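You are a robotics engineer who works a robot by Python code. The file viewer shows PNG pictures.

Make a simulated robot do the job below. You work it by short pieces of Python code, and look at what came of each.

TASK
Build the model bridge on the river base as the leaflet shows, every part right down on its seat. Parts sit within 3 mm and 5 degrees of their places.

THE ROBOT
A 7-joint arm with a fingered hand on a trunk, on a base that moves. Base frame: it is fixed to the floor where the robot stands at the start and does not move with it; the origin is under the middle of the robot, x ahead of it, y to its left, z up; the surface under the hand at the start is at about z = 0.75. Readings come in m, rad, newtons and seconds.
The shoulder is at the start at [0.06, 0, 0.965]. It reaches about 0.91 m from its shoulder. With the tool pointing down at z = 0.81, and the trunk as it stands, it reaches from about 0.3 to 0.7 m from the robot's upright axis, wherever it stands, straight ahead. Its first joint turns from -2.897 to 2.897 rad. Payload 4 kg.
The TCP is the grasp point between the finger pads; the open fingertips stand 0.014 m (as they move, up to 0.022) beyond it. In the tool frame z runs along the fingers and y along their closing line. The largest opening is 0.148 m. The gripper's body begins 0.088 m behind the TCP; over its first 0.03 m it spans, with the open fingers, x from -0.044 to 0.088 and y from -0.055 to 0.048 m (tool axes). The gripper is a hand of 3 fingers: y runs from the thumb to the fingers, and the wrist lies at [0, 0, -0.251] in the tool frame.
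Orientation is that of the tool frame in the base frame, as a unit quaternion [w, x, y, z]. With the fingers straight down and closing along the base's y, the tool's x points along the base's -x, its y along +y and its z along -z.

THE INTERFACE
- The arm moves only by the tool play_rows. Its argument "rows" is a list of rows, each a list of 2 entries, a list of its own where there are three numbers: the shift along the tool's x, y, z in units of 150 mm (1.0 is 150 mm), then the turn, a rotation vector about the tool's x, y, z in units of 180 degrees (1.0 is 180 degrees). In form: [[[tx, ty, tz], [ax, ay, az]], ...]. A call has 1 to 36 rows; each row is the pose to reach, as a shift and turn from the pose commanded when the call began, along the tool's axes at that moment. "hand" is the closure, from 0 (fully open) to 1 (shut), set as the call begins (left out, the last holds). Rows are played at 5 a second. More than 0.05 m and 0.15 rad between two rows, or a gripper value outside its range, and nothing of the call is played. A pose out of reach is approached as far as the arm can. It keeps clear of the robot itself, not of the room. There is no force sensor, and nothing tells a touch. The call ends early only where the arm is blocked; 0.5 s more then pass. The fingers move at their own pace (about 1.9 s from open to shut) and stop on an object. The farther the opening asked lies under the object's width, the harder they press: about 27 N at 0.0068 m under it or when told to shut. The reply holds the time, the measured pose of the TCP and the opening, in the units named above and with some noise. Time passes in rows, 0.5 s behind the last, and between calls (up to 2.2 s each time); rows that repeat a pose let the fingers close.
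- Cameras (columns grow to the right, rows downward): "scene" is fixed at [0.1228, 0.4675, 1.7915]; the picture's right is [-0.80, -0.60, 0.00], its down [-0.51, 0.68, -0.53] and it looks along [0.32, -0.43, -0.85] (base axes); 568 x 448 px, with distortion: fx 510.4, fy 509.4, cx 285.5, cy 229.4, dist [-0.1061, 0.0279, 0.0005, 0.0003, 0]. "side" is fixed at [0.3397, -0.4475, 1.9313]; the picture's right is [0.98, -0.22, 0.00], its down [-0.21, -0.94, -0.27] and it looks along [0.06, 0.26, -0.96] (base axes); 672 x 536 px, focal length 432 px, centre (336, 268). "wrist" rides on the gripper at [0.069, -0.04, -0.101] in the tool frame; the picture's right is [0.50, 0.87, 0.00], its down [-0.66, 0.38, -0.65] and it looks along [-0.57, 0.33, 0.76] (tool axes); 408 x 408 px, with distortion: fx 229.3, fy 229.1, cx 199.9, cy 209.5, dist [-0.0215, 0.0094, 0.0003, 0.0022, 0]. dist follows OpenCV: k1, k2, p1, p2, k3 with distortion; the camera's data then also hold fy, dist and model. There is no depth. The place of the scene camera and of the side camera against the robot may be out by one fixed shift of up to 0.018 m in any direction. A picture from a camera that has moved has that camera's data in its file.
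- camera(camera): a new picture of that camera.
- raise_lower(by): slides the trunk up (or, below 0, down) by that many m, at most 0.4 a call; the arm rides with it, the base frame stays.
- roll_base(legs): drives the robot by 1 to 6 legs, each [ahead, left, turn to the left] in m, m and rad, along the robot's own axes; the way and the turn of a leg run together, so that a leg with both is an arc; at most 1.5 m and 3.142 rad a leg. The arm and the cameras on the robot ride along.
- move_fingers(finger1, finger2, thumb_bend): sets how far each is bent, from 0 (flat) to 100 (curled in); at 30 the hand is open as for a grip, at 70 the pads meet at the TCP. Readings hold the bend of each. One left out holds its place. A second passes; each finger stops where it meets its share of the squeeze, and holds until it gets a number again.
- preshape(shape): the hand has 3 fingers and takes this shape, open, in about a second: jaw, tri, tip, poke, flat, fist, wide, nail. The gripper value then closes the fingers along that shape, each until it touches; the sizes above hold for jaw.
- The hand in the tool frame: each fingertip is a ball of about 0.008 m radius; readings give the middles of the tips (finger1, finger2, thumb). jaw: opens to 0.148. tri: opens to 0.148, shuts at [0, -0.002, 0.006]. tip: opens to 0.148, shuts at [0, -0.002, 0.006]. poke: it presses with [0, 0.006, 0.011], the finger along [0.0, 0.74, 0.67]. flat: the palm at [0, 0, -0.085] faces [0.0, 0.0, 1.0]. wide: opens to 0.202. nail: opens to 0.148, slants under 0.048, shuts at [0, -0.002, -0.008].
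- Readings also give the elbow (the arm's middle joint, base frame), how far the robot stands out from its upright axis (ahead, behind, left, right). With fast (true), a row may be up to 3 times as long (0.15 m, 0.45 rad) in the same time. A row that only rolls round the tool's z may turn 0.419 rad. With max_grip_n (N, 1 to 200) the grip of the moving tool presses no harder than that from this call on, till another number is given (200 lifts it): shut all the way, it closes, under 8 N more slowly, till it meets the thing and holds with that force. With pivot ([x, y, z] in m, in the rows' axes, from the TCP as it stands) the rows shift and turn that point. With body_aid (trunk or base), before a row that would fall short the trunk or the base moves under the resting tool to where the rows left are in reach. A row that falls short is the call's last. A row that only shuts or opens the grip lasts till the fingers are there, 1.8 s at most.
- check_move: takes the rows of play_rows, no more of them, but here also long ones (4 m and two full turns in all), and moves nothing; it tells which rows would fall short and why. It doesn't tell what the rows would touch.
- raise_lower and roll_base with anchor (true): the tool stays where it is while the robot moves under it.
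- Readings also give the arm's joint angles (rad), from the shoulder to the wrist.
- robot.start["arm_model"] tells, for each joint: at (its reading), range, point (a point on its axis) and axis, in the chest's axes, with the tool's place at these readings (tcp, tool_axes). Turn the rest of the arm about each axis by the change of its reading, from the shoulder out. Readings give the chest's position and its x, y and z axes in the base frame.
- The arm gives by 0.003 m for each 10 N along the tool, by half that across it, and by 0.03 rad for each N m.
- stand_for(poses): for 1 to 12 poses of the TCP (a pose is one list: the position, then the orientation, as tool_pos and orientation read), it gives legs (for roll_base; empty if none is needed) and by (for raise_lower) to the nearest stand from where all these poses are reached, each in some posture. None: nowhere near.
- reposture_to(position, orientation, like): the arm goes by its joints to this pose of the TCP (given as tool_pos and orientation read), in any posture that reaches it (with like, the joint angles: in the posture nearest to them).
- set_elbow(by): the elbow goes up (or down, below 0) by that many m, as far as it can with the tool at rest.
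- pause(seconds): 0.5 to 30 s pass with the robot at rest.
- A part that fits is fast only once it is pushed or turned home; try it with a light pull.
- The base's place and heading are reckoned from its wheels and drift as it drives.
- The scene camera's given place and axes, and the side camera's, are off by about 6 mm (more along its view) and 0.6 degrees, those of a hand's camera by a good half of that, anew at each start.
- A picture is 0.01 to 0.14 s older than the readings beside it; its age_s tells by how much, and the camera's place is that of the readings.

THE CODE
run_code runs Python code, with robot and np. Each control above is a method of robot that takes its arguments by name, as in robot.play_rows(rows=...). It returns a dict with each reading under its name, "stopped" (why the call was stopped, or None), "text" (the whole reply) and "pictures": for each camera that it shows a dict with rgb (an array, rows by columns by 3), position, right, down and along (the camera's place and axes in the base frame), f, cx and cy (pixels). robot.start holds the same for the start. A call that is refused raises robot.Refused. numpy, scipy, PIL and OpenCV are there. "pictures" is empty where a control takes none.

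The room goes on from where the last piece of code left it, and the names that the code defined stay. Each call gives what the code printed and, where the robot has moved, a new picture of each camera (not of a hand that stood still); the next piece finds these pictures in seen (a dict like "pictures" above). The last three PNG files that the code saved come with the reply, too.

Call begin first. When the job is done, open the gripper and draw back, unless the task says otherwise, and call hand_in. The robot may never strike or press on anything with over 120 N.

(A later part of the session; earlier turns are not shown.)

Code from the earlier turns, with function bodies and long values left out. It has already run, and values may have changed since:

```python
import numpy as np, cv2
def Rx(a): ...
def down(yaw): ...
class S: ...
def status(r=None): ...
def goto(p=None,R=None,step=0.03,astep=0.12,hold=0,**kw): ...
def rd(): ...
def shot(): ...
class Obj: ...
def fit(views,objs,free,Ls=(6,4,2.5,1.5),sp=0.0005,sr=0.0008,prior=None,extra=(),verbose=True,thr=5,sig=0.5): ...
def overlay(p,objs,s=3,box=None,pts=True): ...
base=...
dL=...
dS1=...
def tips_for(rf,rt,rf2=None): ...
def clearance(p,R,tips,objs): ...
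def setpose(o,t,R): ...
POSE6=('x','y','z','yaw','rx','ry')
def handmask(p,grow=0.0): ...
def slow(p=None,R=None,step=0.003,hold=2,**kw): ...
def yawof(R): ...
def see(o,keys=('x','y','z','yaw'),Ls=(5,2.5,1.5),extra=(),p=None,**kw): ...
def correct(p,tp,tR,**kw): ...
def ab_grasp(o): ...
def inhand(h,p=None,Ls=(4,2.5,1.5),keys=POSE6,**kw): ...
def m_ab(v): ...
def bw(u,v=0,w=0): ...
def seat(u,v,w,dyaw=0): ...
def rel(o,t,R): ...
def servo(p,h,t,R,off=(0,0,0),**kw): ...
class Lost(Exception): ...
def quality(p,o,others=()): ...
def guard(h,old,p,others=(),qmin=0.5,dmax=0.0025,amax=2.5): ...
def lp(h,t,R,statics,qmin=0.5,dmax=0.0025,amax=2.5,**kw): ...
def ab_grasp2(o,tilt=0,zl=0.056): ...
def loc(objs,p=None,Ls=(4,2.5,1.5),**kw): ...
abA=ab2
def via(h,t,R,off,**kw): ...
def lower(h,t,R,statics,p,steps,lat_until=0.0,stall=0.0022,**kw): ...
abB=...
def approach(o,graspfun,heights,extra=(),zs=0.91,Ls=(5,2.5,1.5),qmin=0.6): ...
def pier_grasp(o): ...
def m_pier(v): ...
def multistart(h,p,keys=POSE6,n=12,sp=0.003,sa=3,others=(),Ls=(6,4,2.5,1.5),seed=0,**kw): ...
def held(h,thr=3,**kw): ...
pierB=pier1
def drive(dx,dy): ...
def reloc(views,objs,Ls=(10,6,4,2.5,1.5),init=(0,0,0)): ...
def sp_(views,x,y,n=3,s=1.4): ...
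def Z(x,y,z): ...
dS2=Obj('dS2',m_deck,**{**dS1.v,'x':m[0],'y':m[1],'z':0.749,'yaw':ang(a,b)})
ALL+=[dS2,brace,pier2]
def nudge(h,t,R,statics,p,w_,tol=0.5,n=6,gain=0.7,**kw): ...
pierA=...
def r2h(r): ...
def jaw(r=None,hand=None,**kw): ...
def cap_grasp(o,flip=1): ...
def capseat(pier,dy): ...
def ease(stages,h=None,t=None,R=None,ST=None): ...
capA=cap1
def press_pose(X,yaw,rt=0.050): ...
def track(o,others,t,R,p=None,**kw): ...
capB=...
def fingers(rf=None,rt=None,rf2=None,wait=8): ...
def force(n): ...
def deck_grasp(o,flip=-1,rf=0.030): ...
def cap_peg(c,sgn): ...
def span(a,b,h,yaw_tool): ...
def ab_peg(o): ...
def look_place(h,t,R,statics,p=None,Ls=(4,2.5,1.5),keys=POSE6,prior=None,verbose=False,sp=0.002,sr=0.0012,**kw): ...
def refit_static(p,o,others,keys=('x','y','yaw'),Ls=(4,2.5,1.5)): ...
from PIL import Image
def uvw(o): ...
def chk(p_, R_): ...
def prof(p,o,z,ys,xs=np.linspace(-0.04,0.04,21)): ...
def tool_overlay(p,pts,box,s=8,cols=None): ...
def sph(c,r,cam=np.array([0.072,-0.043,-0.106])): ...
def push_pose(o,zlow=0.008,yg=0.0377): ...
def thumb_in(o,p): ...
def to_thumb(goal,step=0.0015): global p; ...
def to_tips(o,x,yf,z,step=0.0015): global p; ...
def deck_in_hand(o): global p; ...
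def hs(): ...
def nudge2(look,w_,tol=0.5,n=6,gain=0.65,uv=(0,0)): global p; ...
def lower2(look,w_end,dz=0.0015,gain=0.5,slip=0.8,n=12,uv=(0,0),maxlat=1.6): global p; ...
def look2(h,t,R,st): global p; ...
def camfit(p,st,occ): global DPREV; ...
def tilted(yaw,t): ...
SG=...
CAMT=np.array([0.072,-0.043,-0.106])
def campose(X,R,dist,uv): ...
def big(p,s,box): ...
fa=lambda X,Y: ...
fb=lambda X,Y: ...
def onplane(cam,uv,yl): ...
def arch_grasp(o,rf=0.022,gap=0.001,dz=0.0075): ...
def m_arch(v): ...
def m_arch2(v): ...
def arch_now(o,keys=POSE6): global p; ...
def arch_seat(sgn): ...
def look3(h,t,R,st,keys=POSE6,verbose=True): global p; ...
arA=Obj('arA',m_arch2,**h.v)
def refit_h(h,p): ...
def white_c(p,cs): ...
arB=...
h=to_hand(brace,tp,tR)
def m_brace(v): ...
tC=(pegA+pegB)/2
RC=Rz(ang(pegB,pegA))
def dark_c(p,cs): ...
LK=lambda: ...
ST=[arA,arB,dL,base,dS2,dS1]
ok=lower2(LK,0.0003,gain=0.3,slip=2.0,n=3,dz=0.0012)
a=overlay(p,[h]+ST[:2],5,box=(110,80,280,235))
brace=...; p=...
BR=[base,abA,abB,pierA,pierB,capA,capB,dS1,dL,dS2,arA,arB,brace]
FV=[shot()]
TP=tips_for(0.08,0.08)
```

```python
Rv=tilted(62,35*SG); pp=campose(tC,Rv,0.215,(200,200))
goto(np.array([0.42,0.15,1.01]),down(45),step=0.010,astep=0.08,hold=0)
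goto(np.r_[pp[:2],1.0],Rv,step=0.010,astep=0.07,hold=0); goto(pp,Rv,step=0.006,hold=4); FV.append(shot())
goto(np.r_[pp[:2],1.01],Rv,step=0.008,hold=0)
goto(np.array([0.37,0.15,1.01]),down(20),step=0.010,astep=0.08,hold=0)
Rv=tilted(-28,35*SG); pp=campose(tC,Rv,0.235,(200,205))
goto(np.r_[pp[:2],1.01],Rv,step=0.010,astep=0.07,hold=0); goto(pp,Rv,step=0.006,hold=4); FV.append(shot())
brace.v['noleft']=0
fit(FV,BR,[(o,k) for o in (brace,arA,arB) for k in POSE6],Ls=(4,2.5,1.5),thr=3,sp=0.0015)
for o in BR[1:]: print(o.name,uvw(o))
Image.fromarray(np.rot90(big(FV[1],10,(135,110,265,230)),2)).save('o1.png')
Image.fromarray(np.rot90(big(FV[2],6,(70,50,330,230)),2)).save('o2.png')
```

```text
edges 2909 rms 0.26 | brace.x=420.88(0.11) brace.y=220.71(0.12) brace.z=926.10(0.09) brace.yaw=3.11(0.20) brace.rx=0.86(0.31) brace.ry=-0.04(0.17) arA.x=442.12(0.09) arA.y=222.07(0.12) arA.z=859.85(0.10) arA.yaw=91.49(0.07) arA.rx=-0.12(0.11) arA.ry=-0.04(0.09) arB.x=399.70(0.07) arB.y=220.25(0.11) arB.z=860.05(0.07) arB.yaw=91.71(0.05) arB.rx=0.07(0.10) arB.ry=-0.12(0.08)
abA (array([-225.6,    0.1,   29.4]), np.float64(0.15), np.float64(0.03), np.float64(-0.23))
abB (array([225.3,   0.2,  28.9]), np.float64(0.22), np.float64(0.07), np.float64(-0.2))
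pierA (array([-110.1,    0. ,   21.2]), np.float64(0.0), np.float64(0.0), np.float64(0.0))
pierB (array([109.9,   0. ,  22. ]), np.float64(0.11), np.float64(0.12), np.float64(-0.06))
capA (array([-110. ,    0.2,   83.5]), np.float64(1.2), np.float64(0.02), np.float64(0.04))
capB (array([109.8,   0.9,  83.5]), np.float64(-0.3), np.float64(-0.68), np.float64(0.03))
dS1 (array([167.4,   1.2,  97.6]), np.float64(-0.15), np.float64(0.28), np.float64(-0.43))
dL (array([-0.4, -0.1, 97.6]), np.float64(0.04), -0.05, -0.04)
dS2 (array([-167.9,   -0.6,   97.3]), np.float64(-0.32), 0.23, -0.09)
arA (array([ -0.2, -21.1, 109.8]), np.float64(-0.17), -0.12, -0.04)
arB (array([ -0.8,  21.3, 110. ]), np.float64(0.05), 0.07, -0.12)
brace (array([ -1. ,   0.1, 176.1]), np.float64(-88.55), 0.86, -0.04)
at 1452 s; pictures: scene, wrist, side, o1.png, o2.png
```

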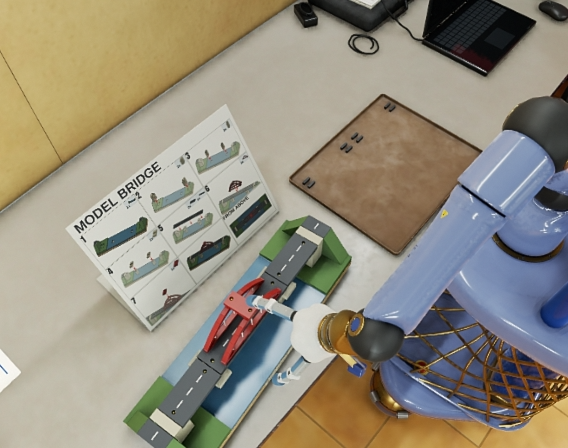

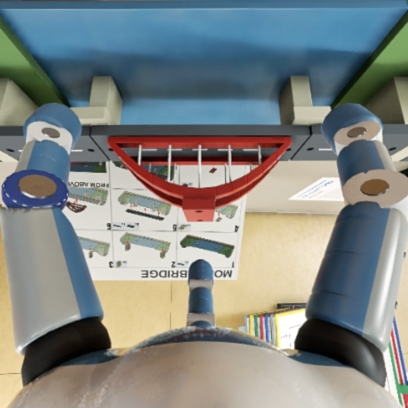

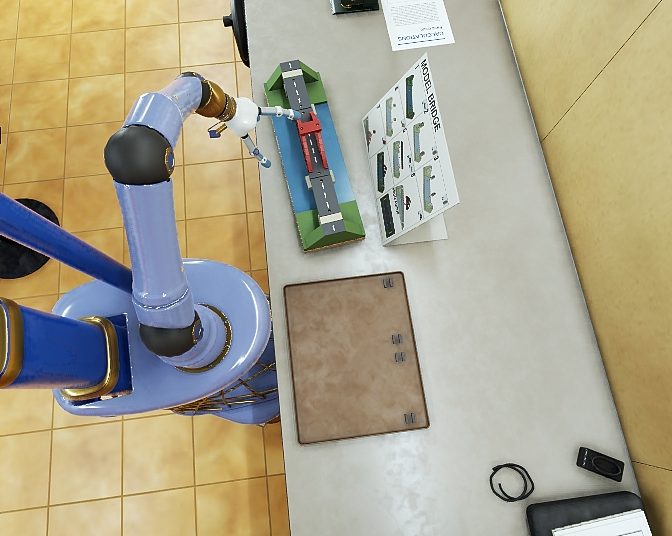

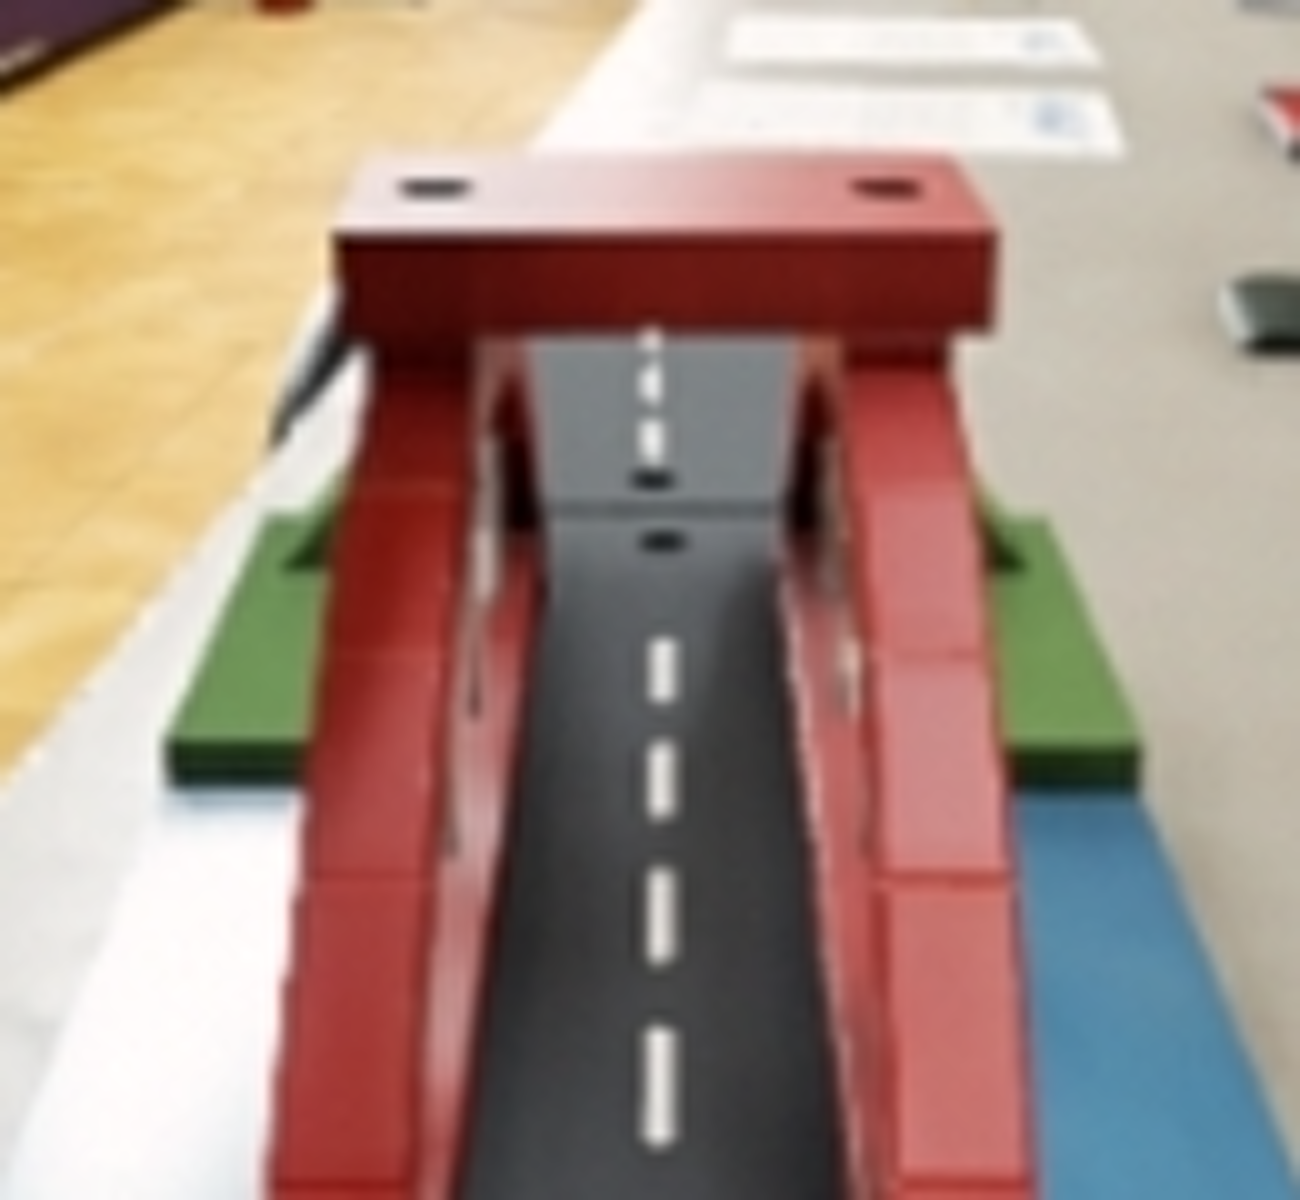

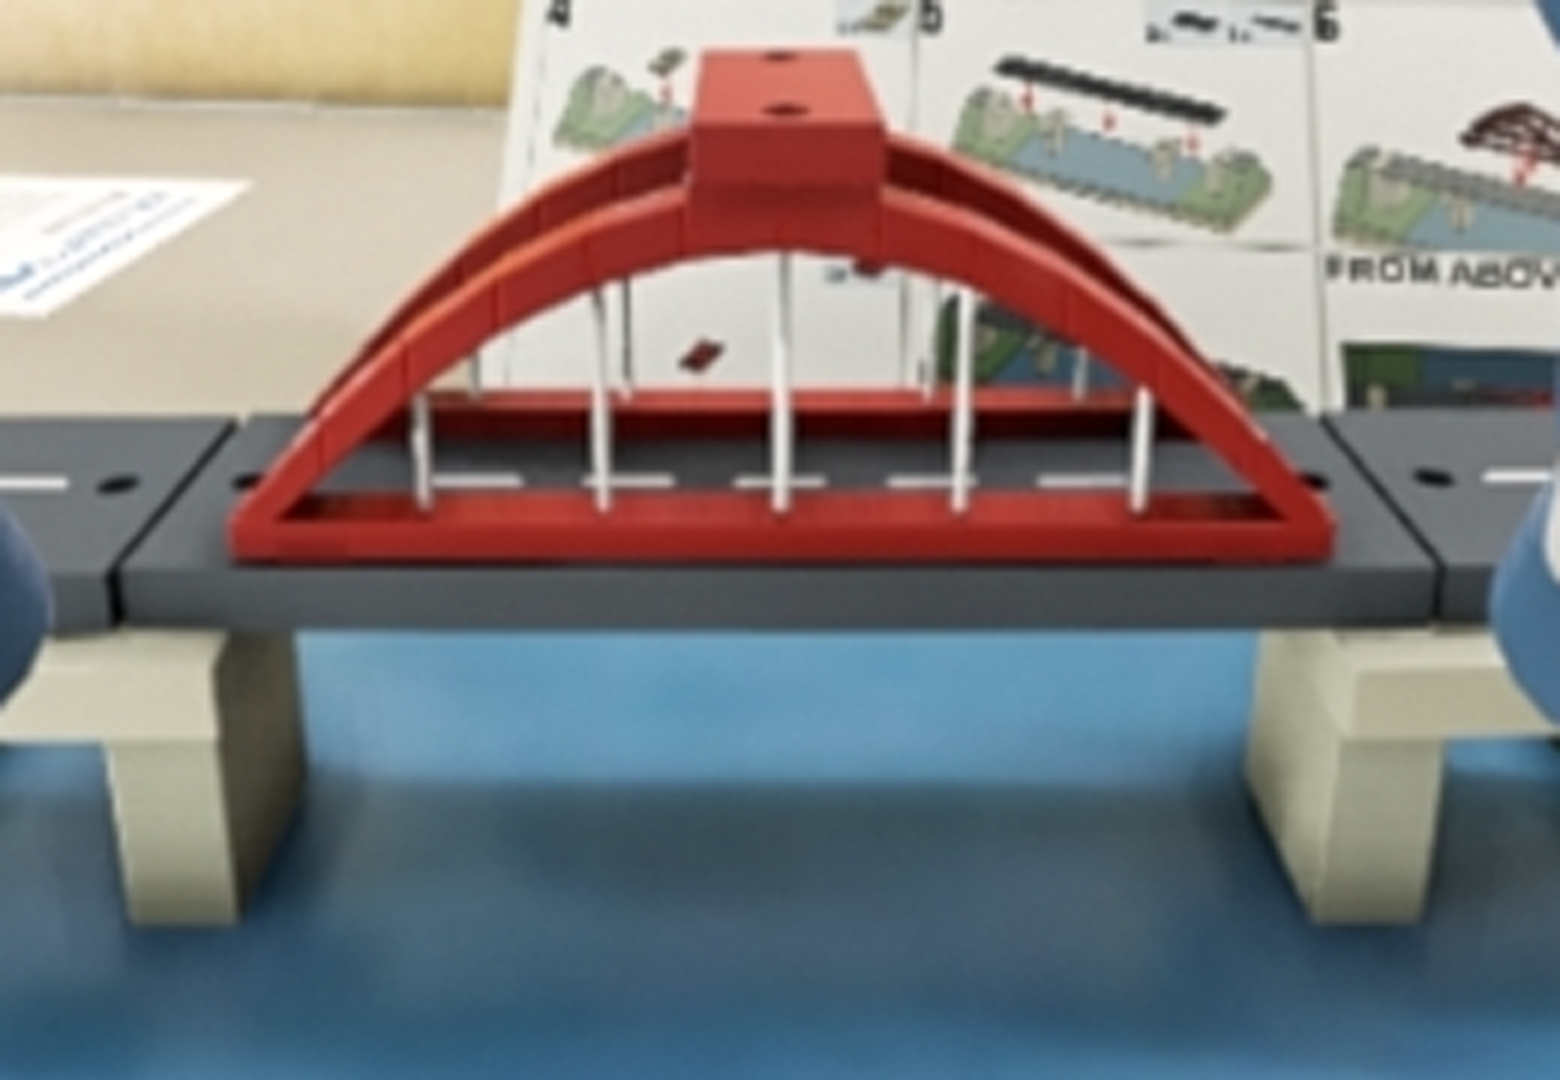

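```python
print(S.p, S.R)
goto(np.r_[S.p[:2],1.02],S.R,step=0.008)
print(S.p)
status()
```

```text
[0.3234 0.2186 0.9476] [[-0.7264  0.3791  0.5732]
 [ 0.4749  0.8798  0.02  ]
 [-0.4967  0.2868 -0.8192]]
[0.3234 0.2186 1.02  ]
t 1454.4 pos [0.3226 0.2191 1.0209] err mm [-0.8  0.5  0.9] rot err deg [ 0.12  0.12 -0.24] w 0.123 bend [31.0, 31.0, 31.0] stopped None
at 1454 s; pictures: scene, wrist, side
```

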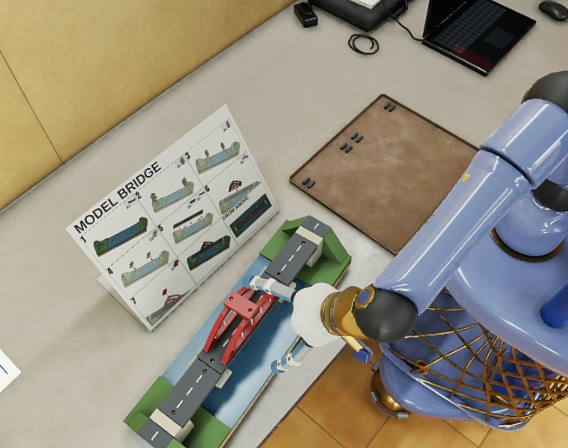

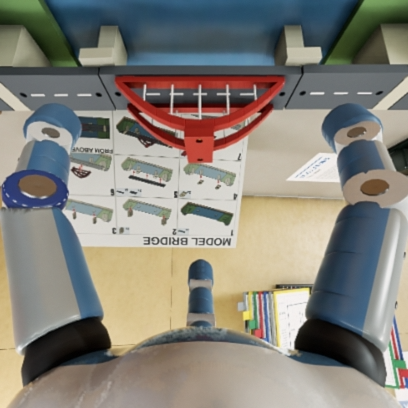

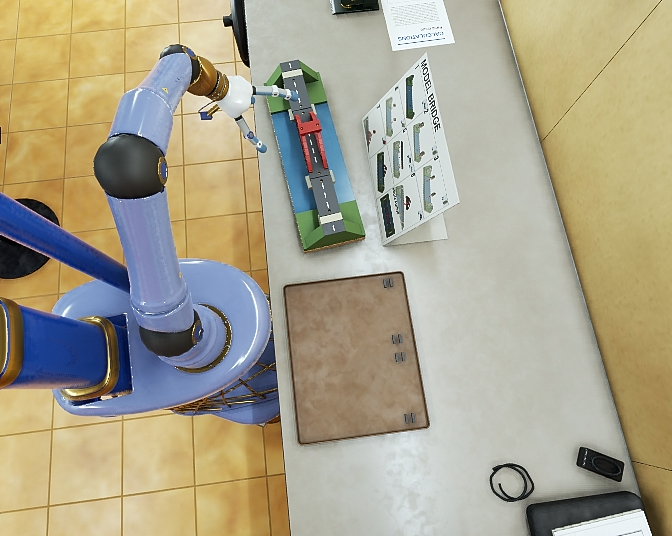

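```python
print(down(-35))
from scipy.spatial.transform import Rotation as Rot
p1=np.array([0.38,-0.20,1.02]); R1=down(-35)
rows=[]
rv=Rot.from_matrix(S.R.T@R1).as_rotvec()
print(np.degrees(np.linalg.norm(rv)))
for k in range(1,21):
    a=k/20
    d=S.R.T@((p1-S.p)*a)
    rows.append([list(d/0.15),list(rv*a/np.pi)])
r=robot.check_move(rows=rows)
print(r['text'])
```

```text
[[-0.8192  0.5736  0.    ]
 [ 0.5736  0.8192  0.    ]
 [ 0.      0.     -1.    ]]
35.67089166923839
every row is in reach
fingertips at the last pose, as now bent (base frame): [[0.344, -0.128, 1.015], [0.459, -0.207, 1.015], [0.332, -0.265, 1.014]]
at 1454 s; pictures: scene, wrist, side
```

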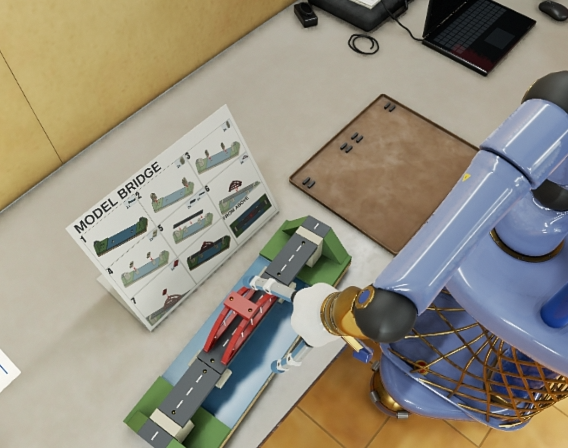

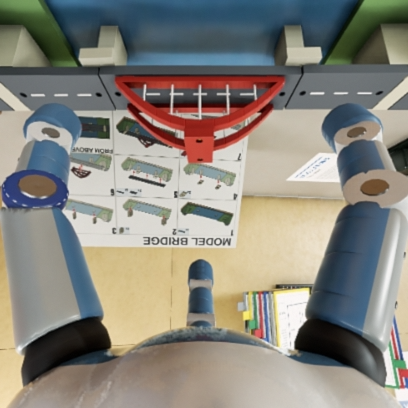

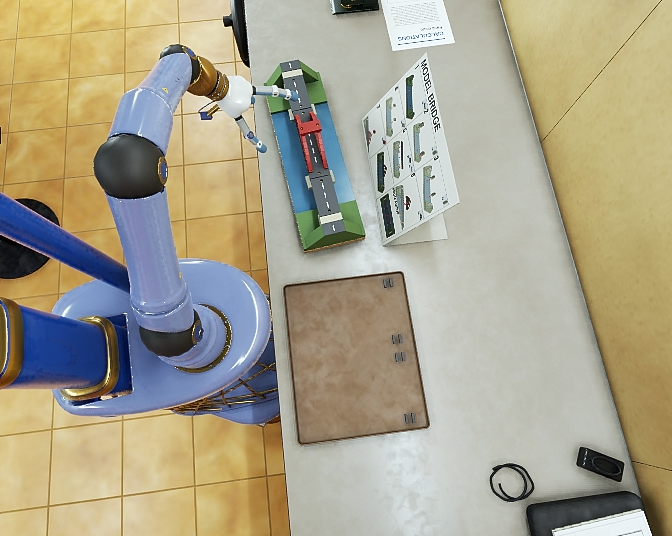

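```python
goto(p1,R1,step=0.02,astep=0.08,hold=1)
goto(hold=2,hand=0)
status()
robot.pause(seconds=3)
from PIL import Image
a=robot.camera(camera='scene')['pictures']['scene']['rgb']
b=robot.camera(camera='side')['pictures']['side']['rgb']
Image.fromarray(np.asarray(a,dtype=np.uint8)).crop((50,90,370,448)).resize((960,1074),Image.LANCZOS).save('final_scene.png')
Image.fromarray(np.asarray(b,dtype=np.uint8)).crop((240,40,470,270)).resize((920,920),Image.LANCZOS).save('final_side.png')
```

```text
t 1459.9 pos [ 0.3778 -0.1979  1.0198] err mm [-2.2  2.1 -0.2] rot err deg [-0.07 -0.22  0.09] w 0.1469 bend [30.0, 30.0, 31.0] stopped None
at 1463 s; pictures: scene, wrist, side, final_scene.png, final_side.png
```

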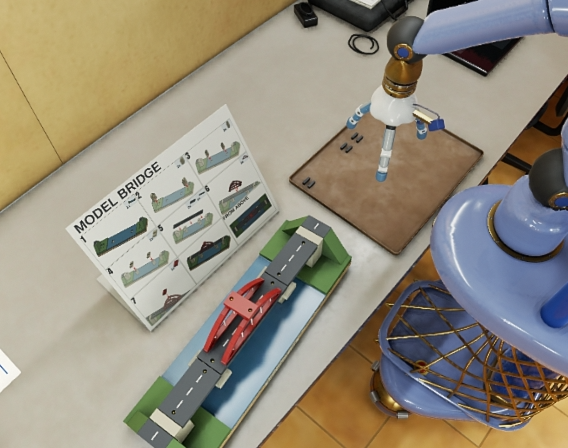

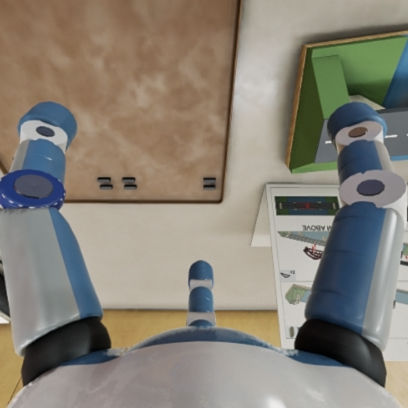

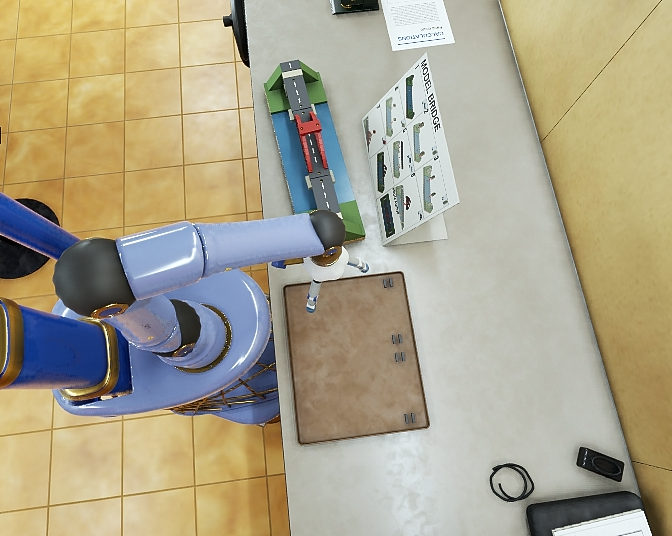

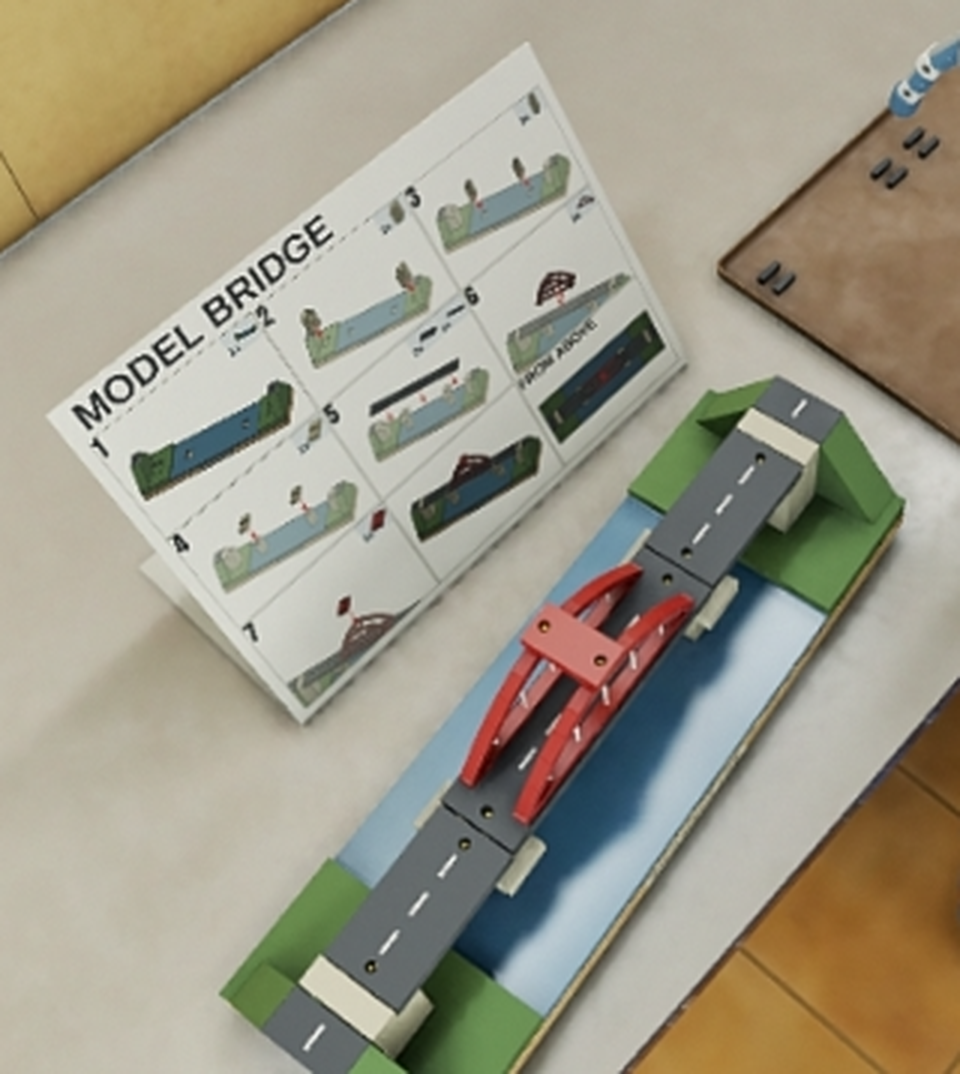

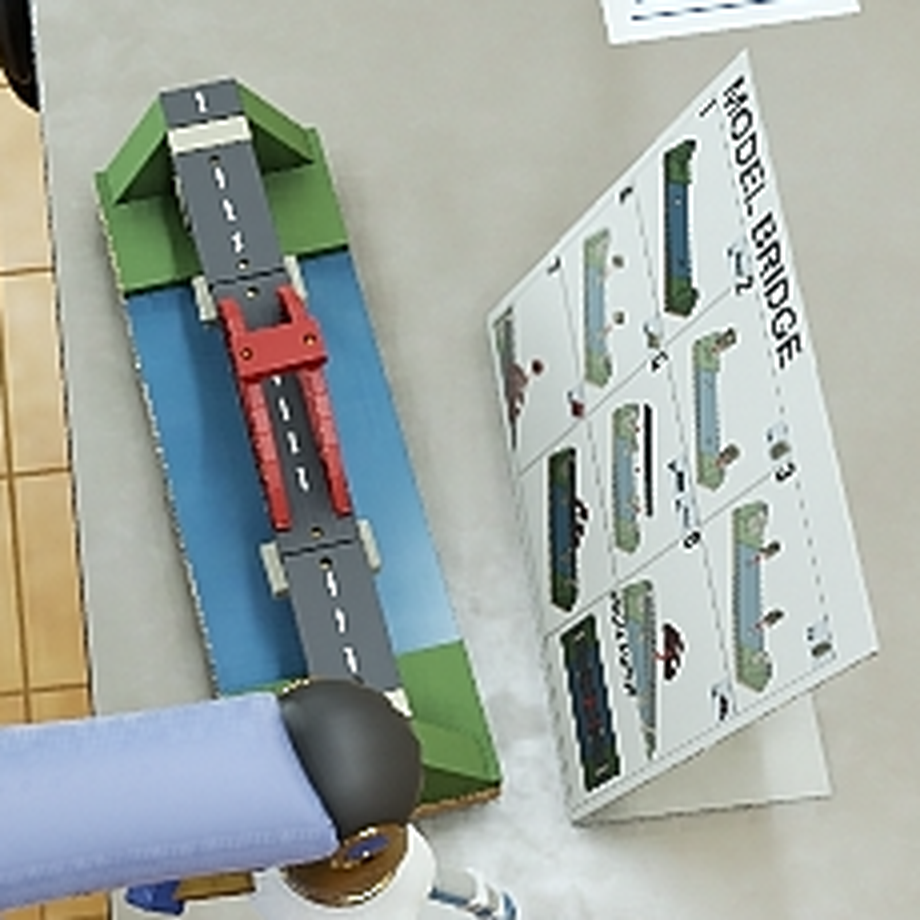

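Request:
hand_in()

```text
Handed in.
```

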